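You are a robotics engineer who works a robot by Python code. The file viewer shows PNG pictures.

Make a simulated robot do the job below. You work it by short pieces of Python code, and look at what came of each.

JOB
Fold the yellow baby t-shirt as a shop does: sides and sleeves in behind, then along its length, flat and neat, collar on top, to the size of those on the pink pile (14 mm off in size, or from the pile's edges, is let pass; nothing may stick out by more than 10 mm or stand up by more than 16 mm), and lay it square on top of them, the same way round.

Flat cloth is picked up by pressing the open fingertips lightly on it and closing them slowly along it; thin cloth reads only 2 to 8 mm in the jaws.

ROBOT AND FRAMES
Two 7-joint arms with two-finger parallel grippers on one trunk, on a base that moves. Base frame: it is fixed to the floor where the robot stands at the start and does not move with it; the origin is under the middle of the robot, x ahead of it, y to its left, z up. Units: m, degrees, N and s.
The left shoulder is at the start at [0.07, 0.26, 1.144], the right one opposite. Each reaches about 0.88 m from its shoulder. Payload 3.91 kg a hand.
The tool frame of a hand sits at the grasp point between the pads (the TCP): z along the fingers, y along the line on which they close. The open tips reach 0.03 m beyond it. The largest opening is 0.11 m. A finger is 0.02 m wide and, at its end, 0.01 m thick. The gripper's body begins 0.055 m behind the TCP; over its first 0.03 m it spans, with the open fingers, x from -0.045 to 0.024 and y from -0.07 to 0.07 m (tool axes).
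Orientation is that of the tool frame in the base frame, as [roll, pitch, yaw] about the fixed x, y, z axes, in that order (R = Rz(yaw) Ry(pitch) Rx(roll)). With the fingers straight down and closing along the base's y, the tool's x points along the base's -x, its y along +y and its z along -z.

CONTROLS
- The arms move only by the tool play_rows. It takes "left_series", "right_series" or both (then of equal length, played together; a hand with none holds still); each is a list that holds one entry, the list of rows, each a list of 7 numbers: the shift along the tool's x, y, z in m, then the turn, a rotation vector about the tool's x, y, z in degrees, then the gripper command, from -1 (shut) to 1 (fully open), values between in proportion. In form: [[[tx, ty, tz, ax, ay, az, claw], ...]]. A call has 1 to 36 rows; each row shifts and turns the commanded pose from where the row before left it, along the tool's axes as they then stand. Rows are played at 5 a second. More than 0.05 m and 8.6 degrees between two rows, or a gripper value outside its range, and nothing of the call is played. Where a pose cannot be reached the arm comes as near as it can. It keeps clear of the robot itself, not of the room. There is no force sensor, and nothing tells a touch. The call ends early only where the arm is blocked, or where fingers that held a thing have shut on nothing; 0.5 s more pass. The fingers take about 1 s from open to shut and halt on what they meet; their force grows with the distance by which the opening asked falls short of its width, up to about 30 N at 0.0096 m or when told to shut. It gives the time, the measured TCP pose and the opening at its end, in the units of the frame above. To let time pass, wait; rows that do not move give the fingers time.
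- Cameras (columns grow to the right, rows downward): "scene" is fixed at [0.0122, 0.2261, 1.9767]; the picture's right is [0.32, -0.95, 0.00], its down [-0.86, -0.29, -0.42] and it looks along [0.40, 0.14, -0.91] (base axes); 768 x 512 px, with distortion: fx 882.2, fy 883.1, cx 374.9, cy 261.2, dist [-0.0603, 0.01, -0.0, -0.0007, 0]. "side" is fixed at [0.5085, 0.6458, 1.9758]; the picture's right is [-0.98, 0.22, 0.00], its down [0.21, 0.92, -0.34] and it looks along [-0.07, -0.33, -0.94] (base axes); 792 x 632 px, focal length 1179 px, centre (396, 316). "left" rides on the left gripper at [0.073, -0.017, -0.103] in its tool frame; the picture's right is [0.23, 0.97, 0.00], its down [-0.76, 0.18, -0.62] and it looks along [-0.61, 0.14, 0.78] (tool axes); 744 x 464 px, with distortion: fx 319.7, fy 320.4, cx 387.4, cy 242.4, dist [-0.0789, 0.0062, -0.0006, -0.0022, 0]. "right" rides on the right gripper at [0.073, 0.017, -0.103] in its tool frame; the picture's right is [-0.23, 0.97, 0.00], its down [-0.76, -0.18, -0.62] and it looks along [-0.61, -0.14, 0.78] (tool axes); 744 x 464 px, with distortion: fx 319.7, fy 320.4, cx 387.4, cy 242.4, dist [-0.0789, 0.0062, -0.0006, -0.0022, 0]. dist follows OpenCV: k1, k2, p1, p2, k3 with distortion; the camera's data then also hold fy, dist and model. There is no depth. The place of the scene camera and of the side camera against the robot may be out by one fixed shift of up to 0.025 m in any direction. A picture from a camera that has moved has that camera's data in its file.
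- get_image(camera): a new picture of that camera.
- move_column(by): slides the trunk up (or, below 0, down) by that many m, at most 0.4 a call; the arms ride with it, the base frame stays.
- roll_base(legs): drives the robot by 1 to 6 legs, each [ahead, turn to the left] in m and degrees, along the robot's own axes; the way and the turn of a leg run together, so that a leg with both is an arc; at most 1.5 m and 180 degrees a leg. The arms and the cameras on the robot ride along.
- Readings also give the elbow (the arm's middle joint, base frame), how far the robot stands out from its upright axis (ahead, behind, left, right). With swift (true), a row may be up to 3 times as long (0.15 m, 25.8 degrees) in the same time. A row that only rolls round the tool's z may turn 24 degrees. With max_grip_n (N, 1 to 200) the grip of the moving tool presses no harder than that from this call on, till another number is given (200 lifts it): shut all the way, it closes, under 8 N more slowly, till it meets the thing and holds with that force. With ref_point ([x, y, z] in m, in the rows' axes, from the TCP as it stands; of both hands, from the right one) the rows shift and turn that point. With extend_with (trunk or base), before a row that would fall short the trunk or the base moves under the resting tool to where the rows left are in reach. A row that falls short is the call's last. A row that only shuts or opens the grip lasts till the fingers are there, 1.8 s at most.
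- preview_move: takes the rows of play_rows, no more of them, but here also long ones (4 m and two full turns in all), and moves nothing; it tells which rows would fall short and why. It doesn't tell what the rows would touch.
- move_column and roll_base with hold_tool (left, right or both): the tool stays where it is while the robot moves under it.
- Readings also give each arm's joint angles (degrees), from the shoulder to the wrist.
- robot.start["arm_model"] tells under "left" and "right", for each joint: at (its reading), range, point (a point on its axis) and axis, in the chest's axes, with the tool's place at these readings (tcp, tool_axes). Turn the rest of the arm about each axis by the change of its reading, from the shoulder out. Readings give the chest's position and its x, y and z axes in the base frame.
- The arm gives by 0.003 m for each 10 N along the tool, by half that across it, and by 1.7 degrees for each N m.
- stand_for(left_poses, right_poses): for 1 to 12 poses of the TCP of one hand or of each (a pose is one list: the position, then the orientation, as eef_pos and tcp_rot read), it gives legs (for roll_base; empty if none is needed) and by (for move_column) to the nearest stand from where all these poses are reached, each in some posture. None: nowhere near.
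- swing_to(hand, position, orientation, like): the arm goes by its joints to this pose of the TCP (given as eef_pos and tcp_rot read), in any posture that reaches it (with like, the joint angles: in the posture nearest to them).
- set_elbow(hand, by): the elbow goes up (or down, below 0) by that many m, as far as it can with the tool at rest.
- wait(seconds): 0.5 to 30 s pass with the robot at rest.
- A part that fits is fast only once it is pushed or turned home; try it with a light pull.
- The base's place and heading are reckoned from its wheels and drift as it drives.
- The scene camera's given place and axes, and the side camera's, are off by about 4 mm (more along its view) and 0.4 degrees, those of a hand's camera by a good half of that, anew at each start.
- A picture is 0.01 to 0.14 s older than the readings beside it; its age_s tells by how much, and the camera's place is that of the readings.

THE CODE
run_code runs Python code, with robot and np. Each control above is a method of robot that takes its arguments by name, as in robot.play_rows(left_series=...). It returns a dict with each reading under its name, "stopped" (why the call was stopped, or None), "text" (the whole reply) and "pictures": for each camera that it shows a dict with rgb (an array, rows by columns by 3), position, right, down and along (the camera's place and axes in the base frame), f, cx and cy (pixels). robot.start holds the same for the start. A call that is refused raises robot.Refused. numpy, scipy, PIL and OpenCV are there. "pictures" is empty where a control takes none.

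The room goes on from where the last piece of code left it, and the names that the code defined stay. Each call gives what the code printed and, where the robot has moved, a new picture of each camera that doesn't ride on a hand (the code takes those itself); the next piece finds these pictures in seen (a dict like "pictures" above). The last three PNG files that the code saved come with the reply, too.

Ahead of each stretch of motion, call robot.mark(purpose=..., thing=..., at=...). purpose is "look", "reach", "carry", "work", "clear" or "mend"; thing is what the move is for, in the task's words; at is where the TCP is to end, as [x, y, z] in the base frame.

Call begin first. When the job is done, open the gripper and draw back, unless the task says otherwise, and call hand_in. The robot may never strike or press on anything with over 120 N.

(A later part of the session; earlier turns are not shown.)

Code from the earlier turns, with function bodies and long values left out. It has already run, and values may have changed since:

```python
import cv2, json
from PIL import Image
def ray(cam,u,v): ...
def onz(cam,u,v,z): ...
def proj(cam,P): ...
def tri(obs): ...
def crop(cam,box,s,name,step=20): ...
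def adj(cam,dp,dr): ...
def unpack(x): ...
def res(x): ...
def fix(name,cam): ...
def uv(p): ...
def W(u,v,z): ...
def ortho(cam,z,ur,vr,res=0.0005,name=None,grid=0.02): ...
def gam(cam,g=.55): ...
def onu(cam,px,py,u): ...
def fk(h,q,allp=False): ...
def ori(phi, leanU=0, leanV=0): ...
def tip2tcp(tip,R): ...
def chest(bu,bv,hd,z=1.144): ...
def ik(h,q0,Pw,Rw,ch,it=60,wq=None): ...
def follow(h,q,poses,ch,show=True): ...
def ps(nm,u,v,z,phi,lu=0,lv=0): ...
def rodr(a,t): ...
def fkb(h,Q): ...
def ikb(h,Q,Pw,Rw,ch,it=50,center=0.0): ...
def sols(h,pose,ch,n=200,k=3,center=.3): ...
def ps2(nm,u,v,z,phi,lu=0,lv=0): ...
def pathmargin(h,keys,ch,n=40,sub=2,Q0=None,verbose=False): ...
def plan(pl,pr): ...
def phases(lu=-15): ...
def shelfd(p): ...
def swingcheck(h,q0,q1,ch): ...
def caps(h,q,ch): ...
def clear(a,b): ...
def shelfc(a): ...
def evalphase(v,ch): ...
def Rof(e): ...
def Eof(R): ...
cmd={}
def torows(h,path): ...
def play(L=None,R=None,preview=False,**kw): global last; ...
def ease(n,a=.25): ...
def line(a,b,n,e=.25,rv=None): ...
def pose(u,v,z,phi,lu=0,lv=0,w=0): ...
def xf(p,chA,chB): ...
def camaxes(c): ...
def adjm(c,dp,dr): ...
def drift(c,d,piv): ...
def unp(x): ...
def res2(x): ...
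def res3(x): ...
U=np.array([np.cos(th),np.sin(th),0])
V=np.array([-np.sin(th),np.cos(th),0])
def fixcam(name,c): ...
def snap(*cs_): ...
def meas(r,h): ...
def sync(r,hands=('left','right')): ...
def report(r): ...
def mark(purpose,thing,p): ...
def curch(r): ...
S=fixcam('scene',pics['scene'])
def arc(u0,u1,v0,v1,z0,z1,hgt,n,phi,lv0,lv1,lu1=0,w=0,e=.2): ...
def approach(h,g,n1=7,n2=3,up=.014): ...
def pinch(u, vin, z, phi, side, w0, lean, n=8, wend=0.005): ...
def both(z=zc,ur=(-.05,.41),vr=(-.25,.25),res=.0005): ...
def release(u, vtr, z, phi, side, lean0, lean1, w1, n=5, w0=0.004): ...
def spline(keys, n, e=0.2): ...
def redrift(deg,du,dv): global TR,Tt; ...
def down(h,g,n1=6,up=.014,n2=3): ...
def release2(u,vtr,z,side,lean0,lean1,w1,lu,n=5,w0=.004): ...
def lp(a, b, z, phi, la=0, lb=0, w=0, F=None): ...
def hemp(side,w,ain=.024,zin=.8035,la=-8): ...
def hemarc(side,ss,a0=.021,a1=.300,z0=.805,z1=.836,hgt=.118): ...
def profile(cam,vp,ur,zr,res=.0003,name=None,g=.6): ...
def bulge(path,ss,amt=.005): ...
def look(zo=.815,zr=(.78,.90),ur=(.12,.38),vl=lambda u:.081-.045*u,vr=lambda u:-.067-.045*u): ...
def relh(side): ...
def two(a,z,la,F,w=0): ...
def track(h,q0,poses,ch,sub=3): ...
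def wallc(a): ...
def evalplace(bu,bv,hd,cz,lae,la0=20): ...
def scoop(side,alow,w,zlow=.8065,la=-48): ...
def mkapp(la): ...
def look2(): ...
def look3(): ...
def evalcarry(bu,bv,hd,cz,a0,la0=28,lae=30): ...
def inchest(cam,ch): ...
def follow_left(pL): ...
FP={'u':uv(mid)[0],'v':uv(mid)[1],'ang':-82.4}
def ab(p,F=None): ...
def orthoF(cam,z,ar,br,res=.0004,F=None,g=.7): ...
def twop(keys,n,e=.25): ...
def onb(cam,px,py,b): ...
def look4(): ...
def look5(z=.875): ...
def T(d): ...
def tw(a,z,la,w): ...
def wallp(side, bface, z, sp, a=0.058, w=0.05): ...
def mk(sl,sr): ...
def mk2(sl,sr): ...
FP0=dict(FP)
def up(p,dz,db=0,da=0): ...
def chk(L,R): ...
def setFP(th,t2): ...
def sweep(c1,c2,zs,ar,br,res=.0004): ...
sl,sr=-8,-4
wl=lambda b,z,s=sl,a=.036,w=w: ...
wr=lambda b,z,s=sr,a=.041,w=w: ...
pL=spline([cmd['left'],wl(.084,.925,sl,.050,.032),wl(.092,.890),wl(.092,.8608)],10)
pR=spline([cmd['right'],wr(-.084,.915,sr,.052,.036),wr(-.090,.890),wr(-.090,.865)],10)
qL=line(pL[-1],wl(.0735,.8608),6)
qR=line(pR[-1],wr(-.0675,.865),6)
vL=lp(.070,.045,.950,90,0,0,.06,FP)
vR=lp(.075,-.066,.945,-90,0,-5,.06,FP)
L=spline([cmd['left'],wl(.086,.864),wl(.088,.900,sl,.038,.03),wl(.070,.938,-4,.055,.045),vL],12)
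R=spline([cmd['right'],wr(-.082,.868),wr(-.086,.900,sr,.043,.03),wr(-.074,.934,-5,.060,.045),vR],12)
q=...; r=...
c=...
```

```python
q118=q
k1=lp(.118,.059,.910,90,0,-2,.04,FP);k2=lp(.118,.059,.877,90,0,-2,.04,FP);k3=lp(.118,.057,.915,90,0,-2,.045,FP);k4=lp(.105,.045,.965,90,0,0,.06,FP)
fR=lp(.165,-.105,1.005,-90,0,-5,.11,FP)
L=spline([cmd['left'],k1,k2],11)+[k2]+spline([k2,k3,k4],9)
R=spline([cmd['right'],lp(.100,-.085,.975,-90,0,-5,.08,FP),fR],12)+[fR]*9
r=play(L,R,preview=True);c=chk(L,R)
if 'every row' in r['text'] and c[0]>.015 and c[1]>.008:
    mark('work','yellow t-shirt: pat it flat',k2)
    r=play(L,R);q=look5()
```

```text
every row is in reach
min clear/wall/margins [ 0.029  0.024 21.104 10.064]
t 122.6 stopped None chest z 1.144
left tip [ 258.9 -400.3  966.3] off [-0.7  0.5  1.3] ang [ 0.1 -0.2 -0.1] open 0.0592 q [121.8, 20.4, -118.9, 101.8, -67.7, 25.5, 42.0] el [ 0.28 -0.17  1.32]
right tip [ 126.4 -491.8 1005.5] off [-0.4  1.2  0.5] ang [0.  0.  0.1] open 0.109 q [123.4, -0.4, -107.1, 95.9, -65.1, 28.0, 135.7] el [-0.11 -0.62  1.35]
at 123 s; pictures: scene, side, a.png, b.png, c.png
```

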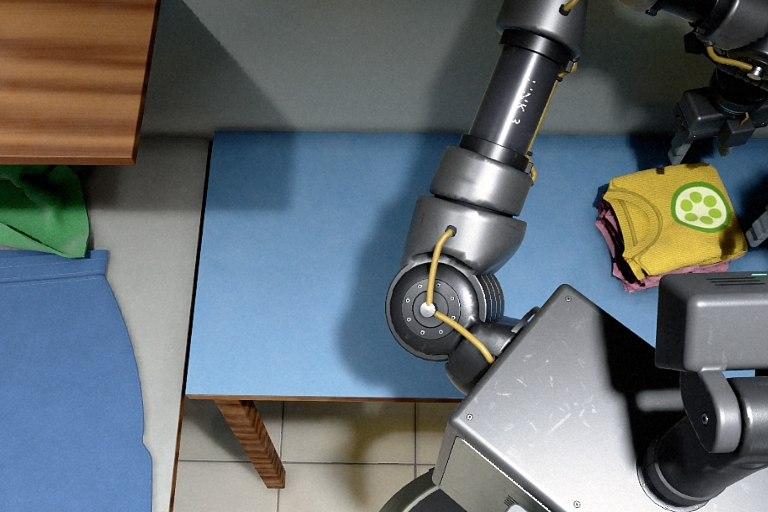

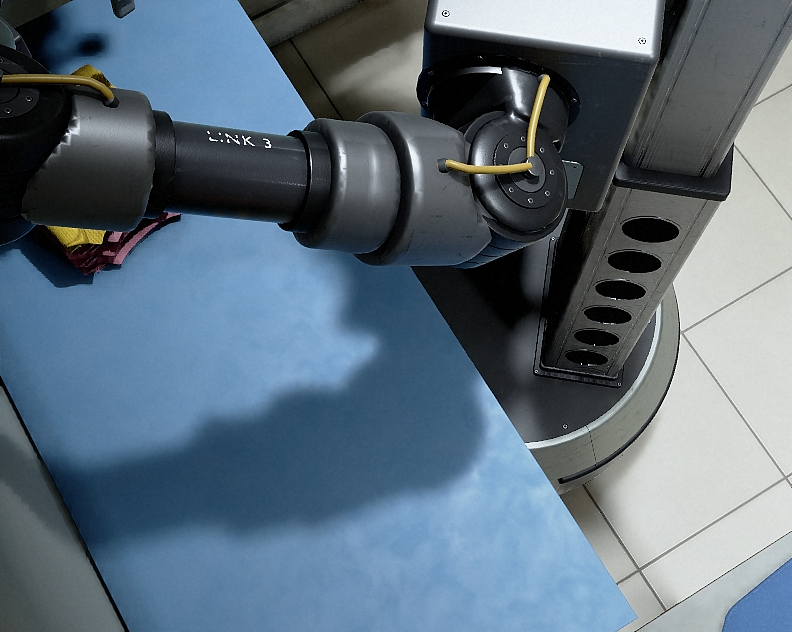

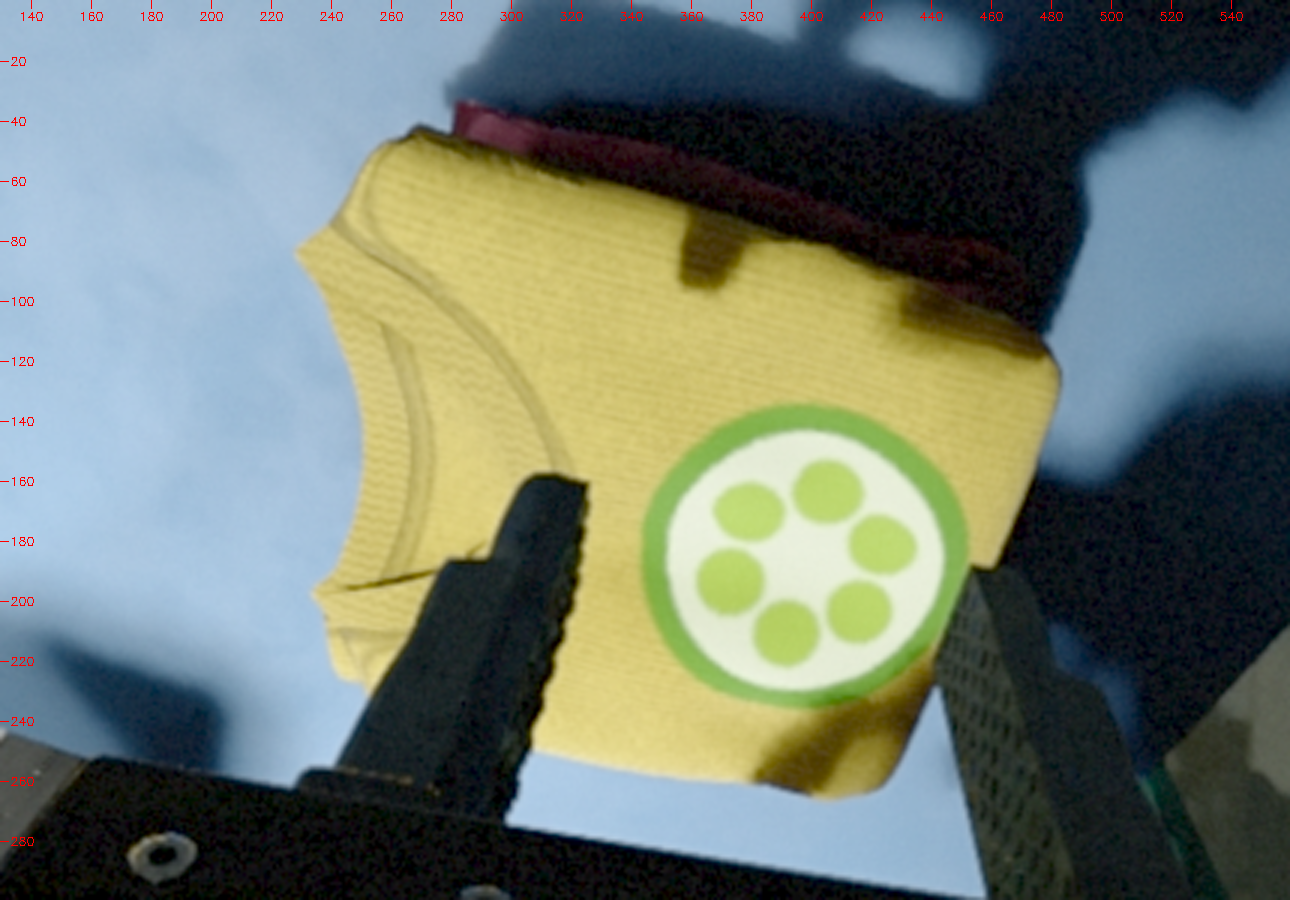

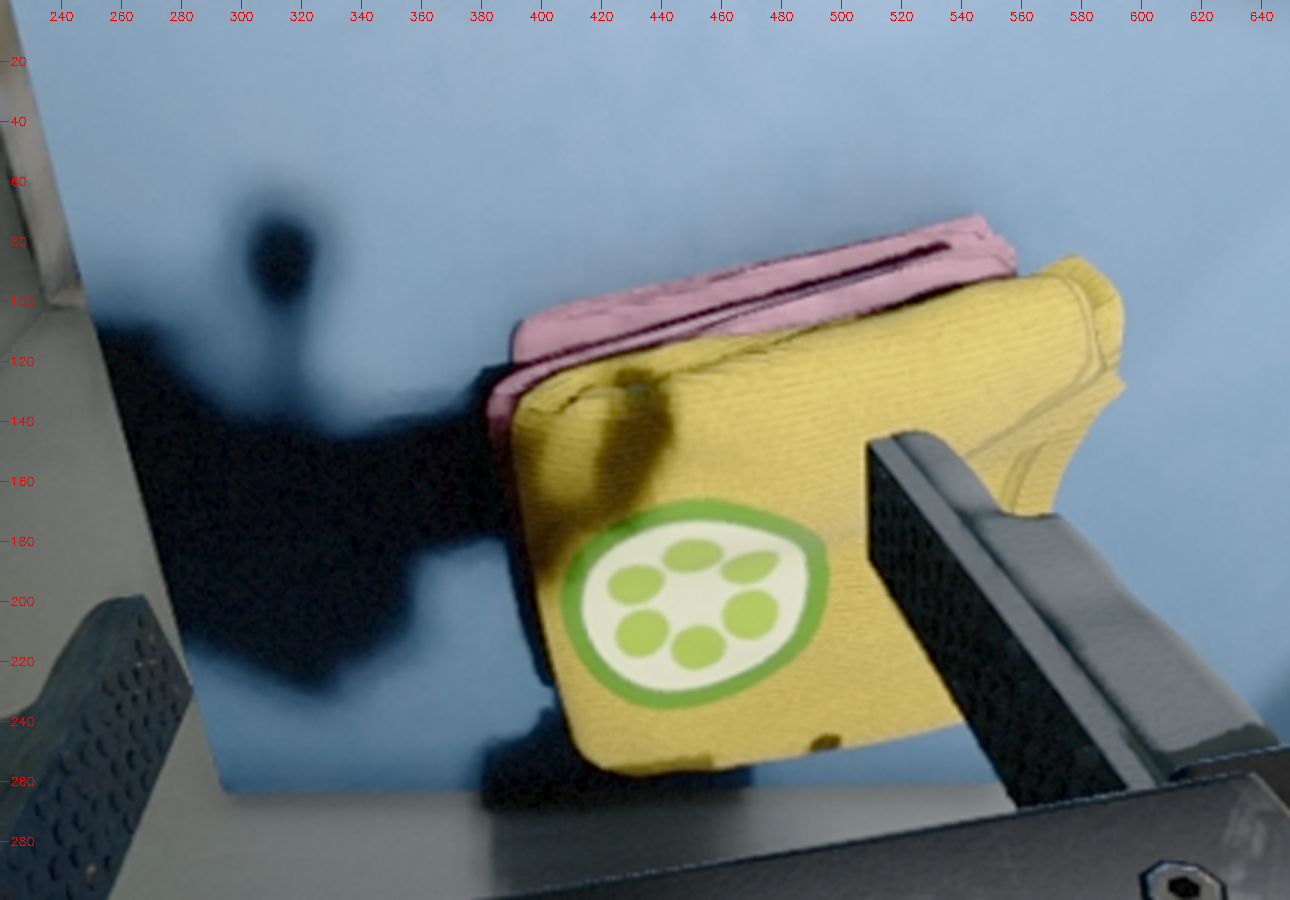

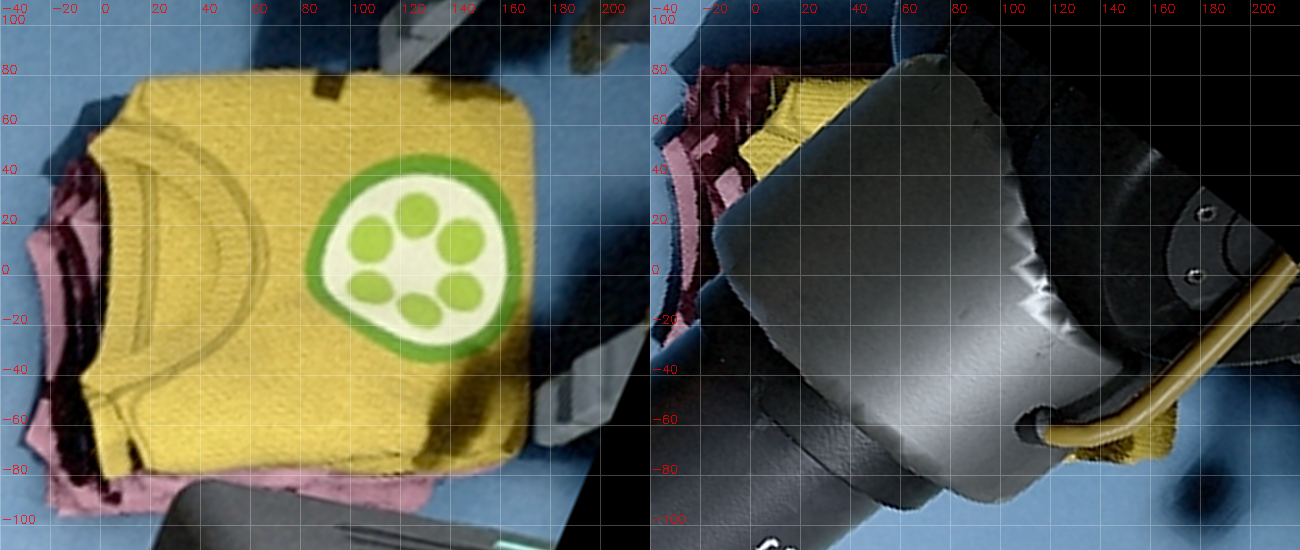

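```python
T({'far tip':[('left',228,83),('scene',602.3,197.5)],
'near tip':[('left',233.5,197.5),('right',594.5,128)],
'dotA':[('left',379,170),('right',469.5,204.5)],
'dotB':[('left',373,193.5),('right',469.5,188.5)],
'dotC':[('left',405.5,163.5),('right',452.5,215.5)],
'dotD':[('left',391.5,210.5),('right',450.5,184.5)],
'dotE':[('left',423.5,181),('right',433.5,211)],
'dotF':[('left',416,203.5),('right',431.5,194)],
'L finger shadow':[('left',364,95.5),('right',494.5,244.5)],
'L finger2':[('left',430,107),('right',456,251.5)],
'R shadow':[('left',382,259),('right',442,145)],
})
# ring heights by matching the ring's outline in the two hand cameras
def ringmask(cam,z):
    t=np.radians(FP['ang']);A=np.cos(t)*U+np.sin(t)*V;B=-np.sin(t)*U+np.cos(t)*V
    As=np.arange(.07,.175,.0005);Bs=np.arange(.07,-.06,-.0005);AA,BB=np.meshgrid(As,Bs)
    m=proj(cam,W(FP['u'],FP['v'],z)+AA.reshape(-1,1)*A+BB.reshape(-1,1)*B).reshape(len(Bs),len(As),2).astype(np.float32)
    im=cv2.remap(cam['rgb'],m[...,0],m[...,1],cv2.INTER_CUBIC).astype(float)
    return As,Bs,cv2.GaussianBlur(im[...,1]/(im[...,0]+1),(0,0),1)>1.2
zs=np.arange(.870,.905,.001);res={}
for z in zs:
    o=[]
    for c in('left','right'):
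        As,Bs,m=ringmask(q[c],z);o.append([(Bs[np.where(m[:,i])[0]].max(),Bs[np.where(m[:,i])[0]].min()) if m[:,i].any() else (np.nan,np.nan) for i in (50,70,90,110,130,150)])
    res[z]=np.array(o)
for j,i in enumerate((50,70,90,110,130,150)):
    for k in(0,1):
        d=[abs(res[z][0,j,k]-res[z][1,j,k]) for z in zs];z=zs[int(np.nanargmin(d))];print('a',round(As[i]*1000),'b',round(res[z][0,j,k]*1000),'z',round(z,3),end=' | ')
    print()
Image.fromarray(np.hstack([orthoF(q[c],.875,(-.03,.19),(-.10,.10),.00033,g=g) for c,g in(('left',.5),('right',.7))])).save('a.png')
Image.fromarray(np.hstack([orthoF(q[c],.888,(-.03,.19),(-.10,.10),.00033,g=g) for c,g in(('left',.5),('right',.7))])).save('b.png')
for c in q: print(c,ab(np.array(q[c]['position'])))
```

```text
far tip [ -5.6  51.3 874.9] [0.2, 0.2]
near tip [ -6.7 -39.2 873.5] [0.5, 0.5]
dotA [105.7  13.4 878.9] [0.9, 0.9]
dotB [105.   -6.4 880.5] [0.8, 0.8]
dotC [123.5  23.  879.1] [0.7, 0.7]
dotD [122.2 -16.8 883.2] [0.7, 0.7]
dotE [140.9  12.4 879.5] [1.0, 1.0]
dotF [140.4  -8.1 879.7] [0.7, 0.7]
L finger shadow [ 84.6  65.4 888. ] [0.2, 0.2]
L finger2 [126.3  67.6 886.6] [0.8, 0.8]
R shadow [125.1 -61.6 891.5] [1.5, 1.5]
a 95 b 34 z 0.881 | a 95 b -27 z 0.891 | 
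a 105 b 40 z 0.88 | a 105 b -33 z 0.891 | 
a 115 b 44 z 0.882 | a 115 b -37 z 0.888 | 
a 125 b 44 z 0.883 | a 125 b -38 z 0.887 | 
a 135 b 42 z 0.885 | a 135 b -37 z 0.887 | 
a 145 b 37 z 0.886 | a 145 b -33 z 0.885 | 
left [  87.9  117.2 1100.5]
right [ 146.5 -186.1 1126.2]
side [-550.3  165.9 1968.7]
scene [-449.7 -475.8 1970.2]
at 123 s; pictures: a.png, b.png
```

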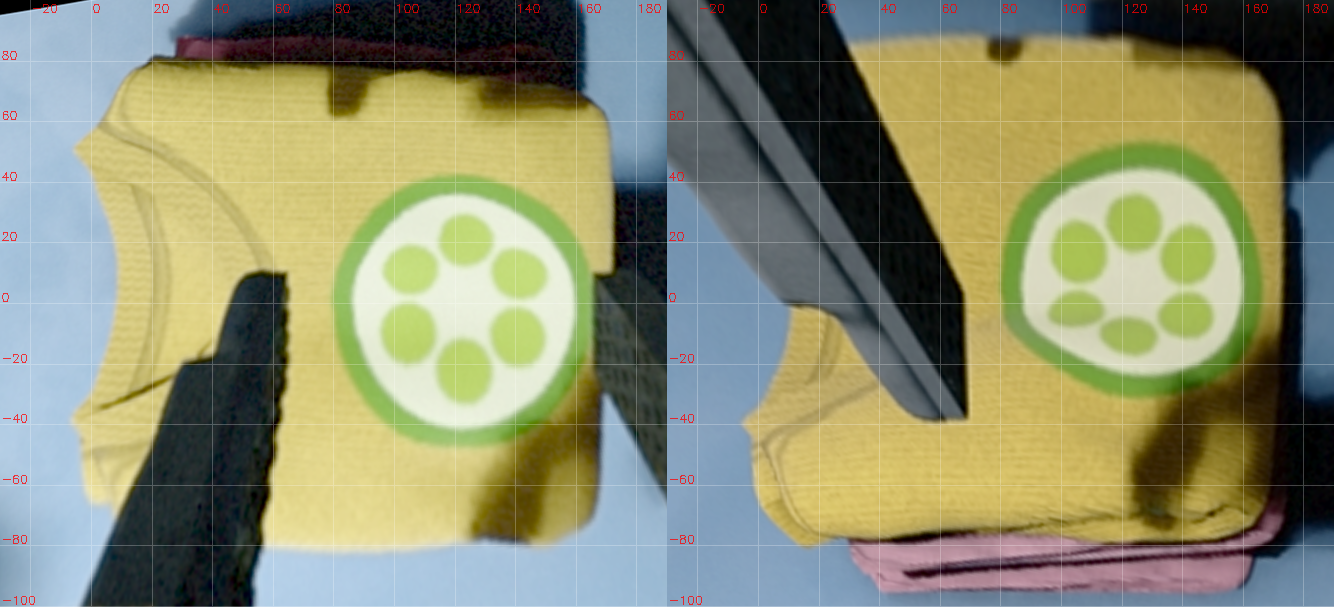

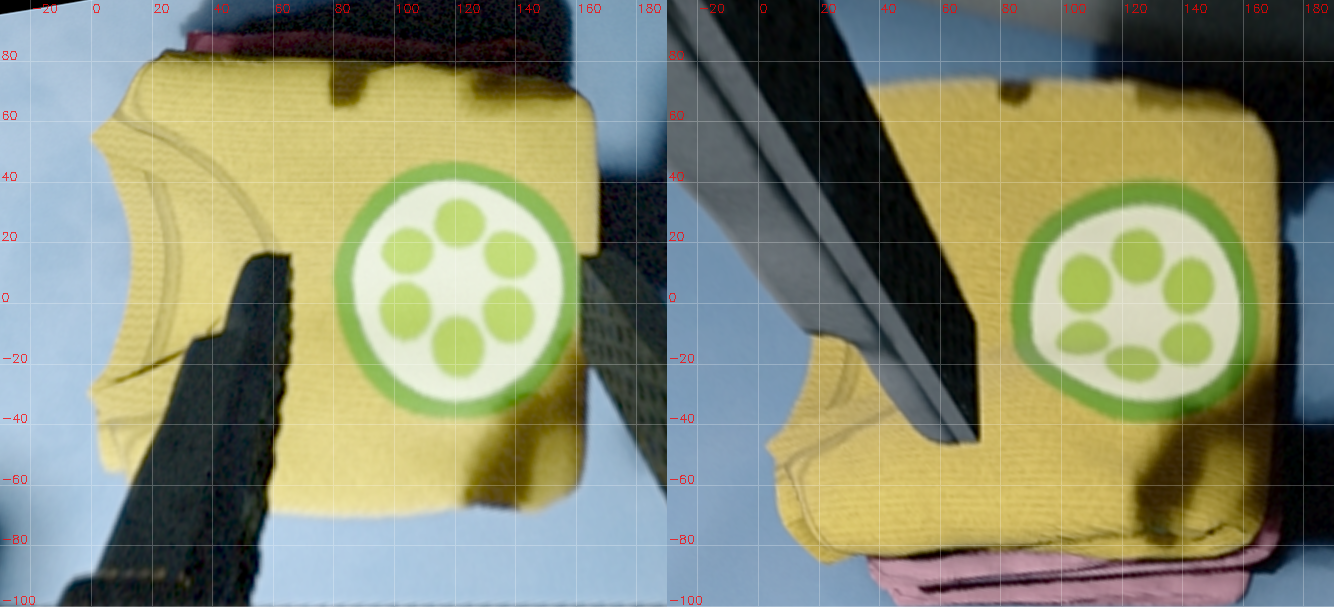

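```python
fL=lp(.110,.030,1.045,90,0,0,.11,FP)
L=line(cmd['left'],fL,8)
r=play(L,None,preview=True);c=chk(L,None)
if 'every row' in r['text'] and c[0]>.015 and c[1]>.008:
    mark('clear','yellow t-shirt',fL)
    r=play(L,None)
    q=snap('scene','side','left','right')
    Image.fromarray(np.hstack([orthoF(q['scene'],.878,(-.04,.22),(-.11,.11),.0004,g=.8),orthoF(S,.855,(-.04,.22),(-.11,.11),.0004,F=FP0,g=.8)])).save('a.png')
    Image.fromarray(np.hstack([gam(q['left'],.6)['rgb'],gam(q['right'],.7)['rgb']])).save('b.png')
    Image.fromarray(np.hstack([S['rgb'],q['scene']['rgb']])).save('c.png')
```

```text
every row is in reach
min clear/wall/margins [ 0.057  0.036 21.023 21.567]
t 124.6 stopped None chest z 1.1428
left tip [ 245.4 -408.5 1046. ] off [-0.7  0.8  1. ] ang [-0.3 -0.2 -0.1] open 0.1081 q [130.1, 18.1, -116.8, 98.2, -71.8, 35.4, 40.0] el [ 0.24 -0.16  1.37]
right tip [ 126.5 -491.8 1005.5] off [-0.3  1.3  0.5] ang [-0.1 -0.   0.1] open 0.109 q [123.6, -0.4, -107.0, 95.8, -65.2, 28.1, 135.7] el [-0.11 -0.62  1.34]
at 125 s; pictures: scene, side, a.png, b.png, c.png
```

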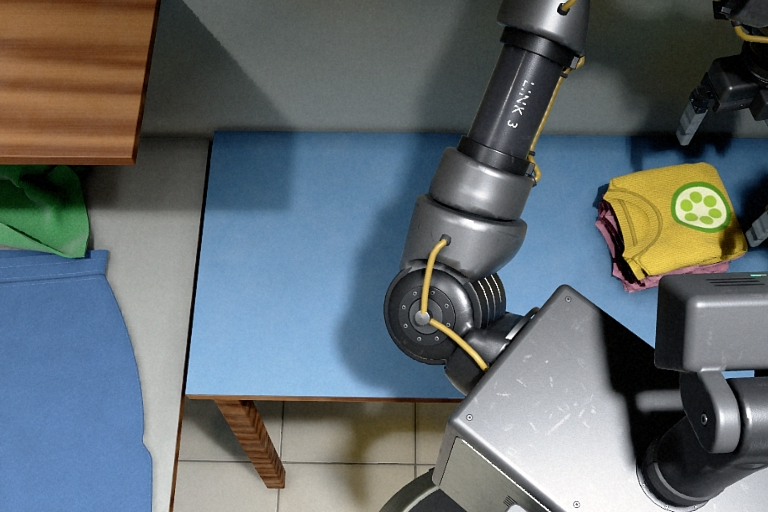

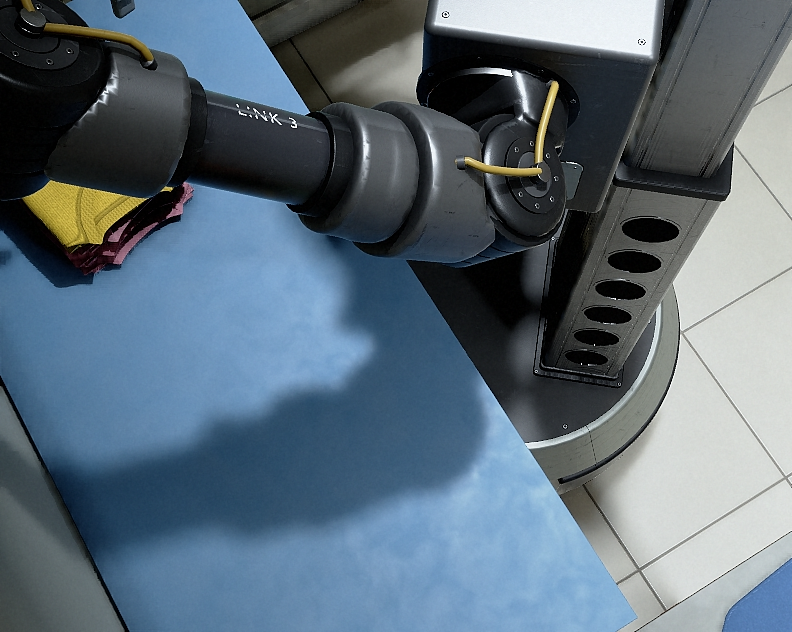

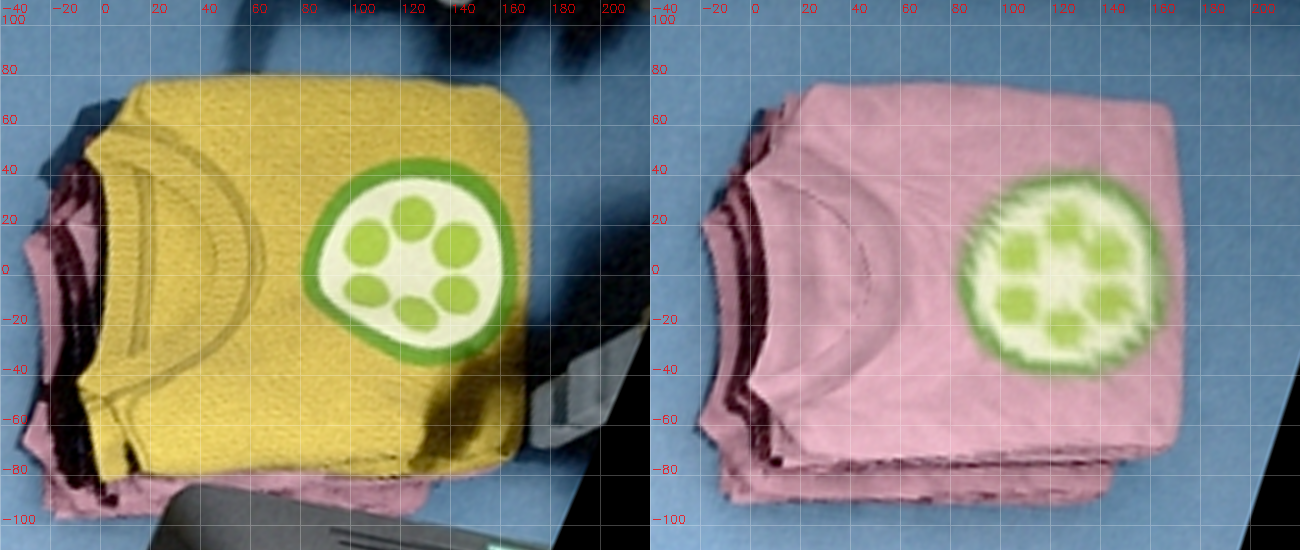

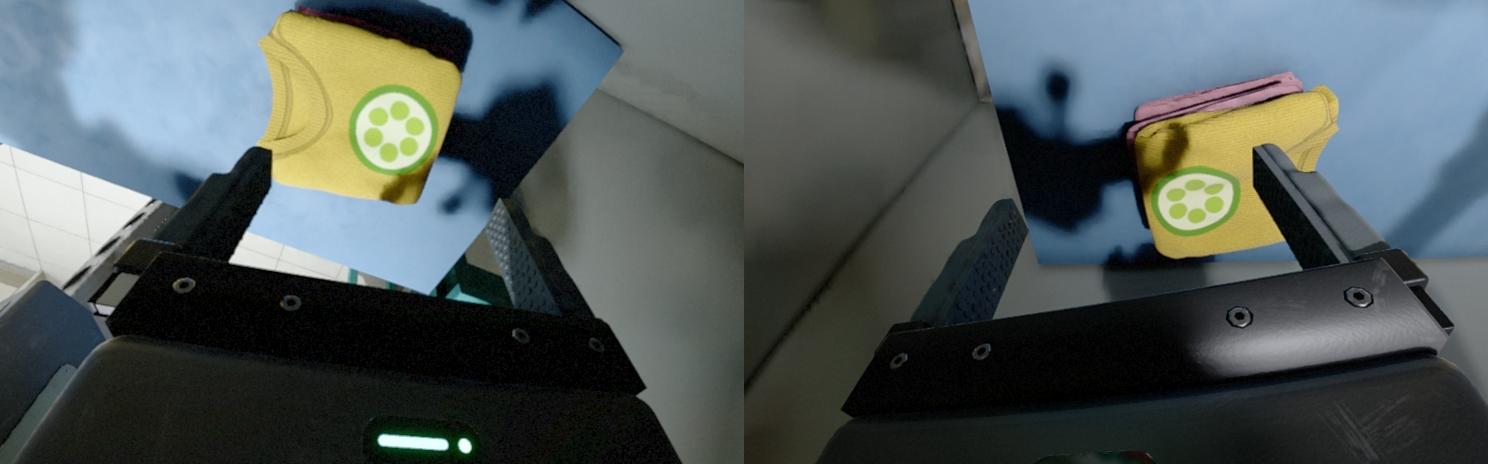

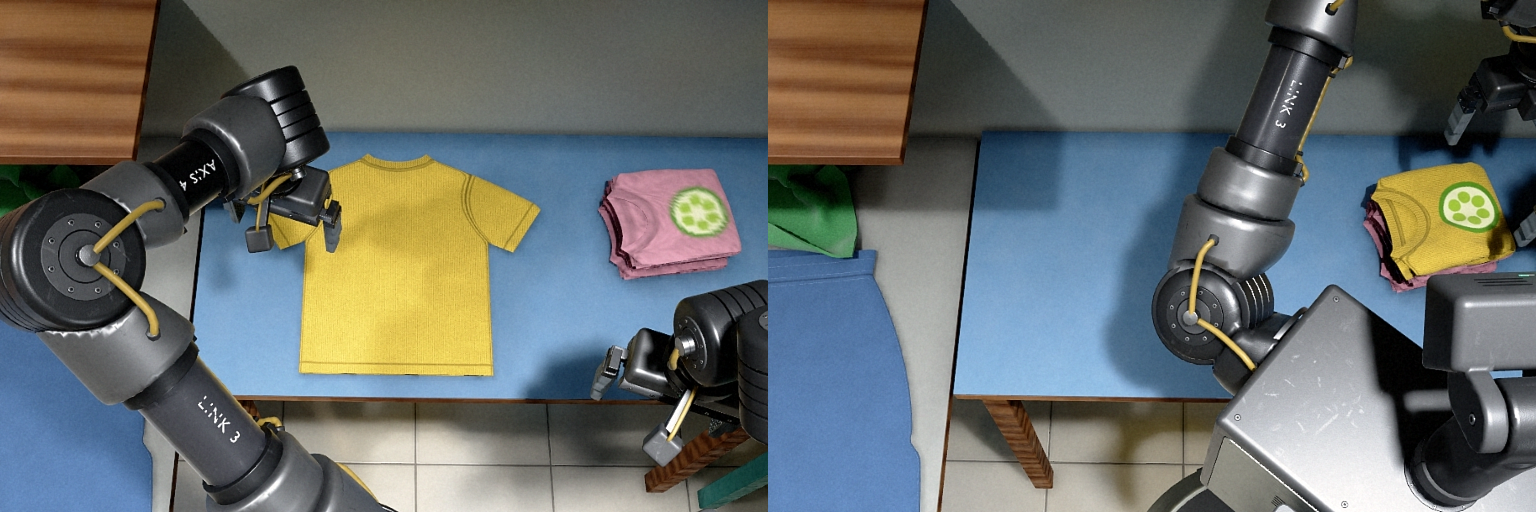

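Request:
hand_in()

```text
Handed in.
```

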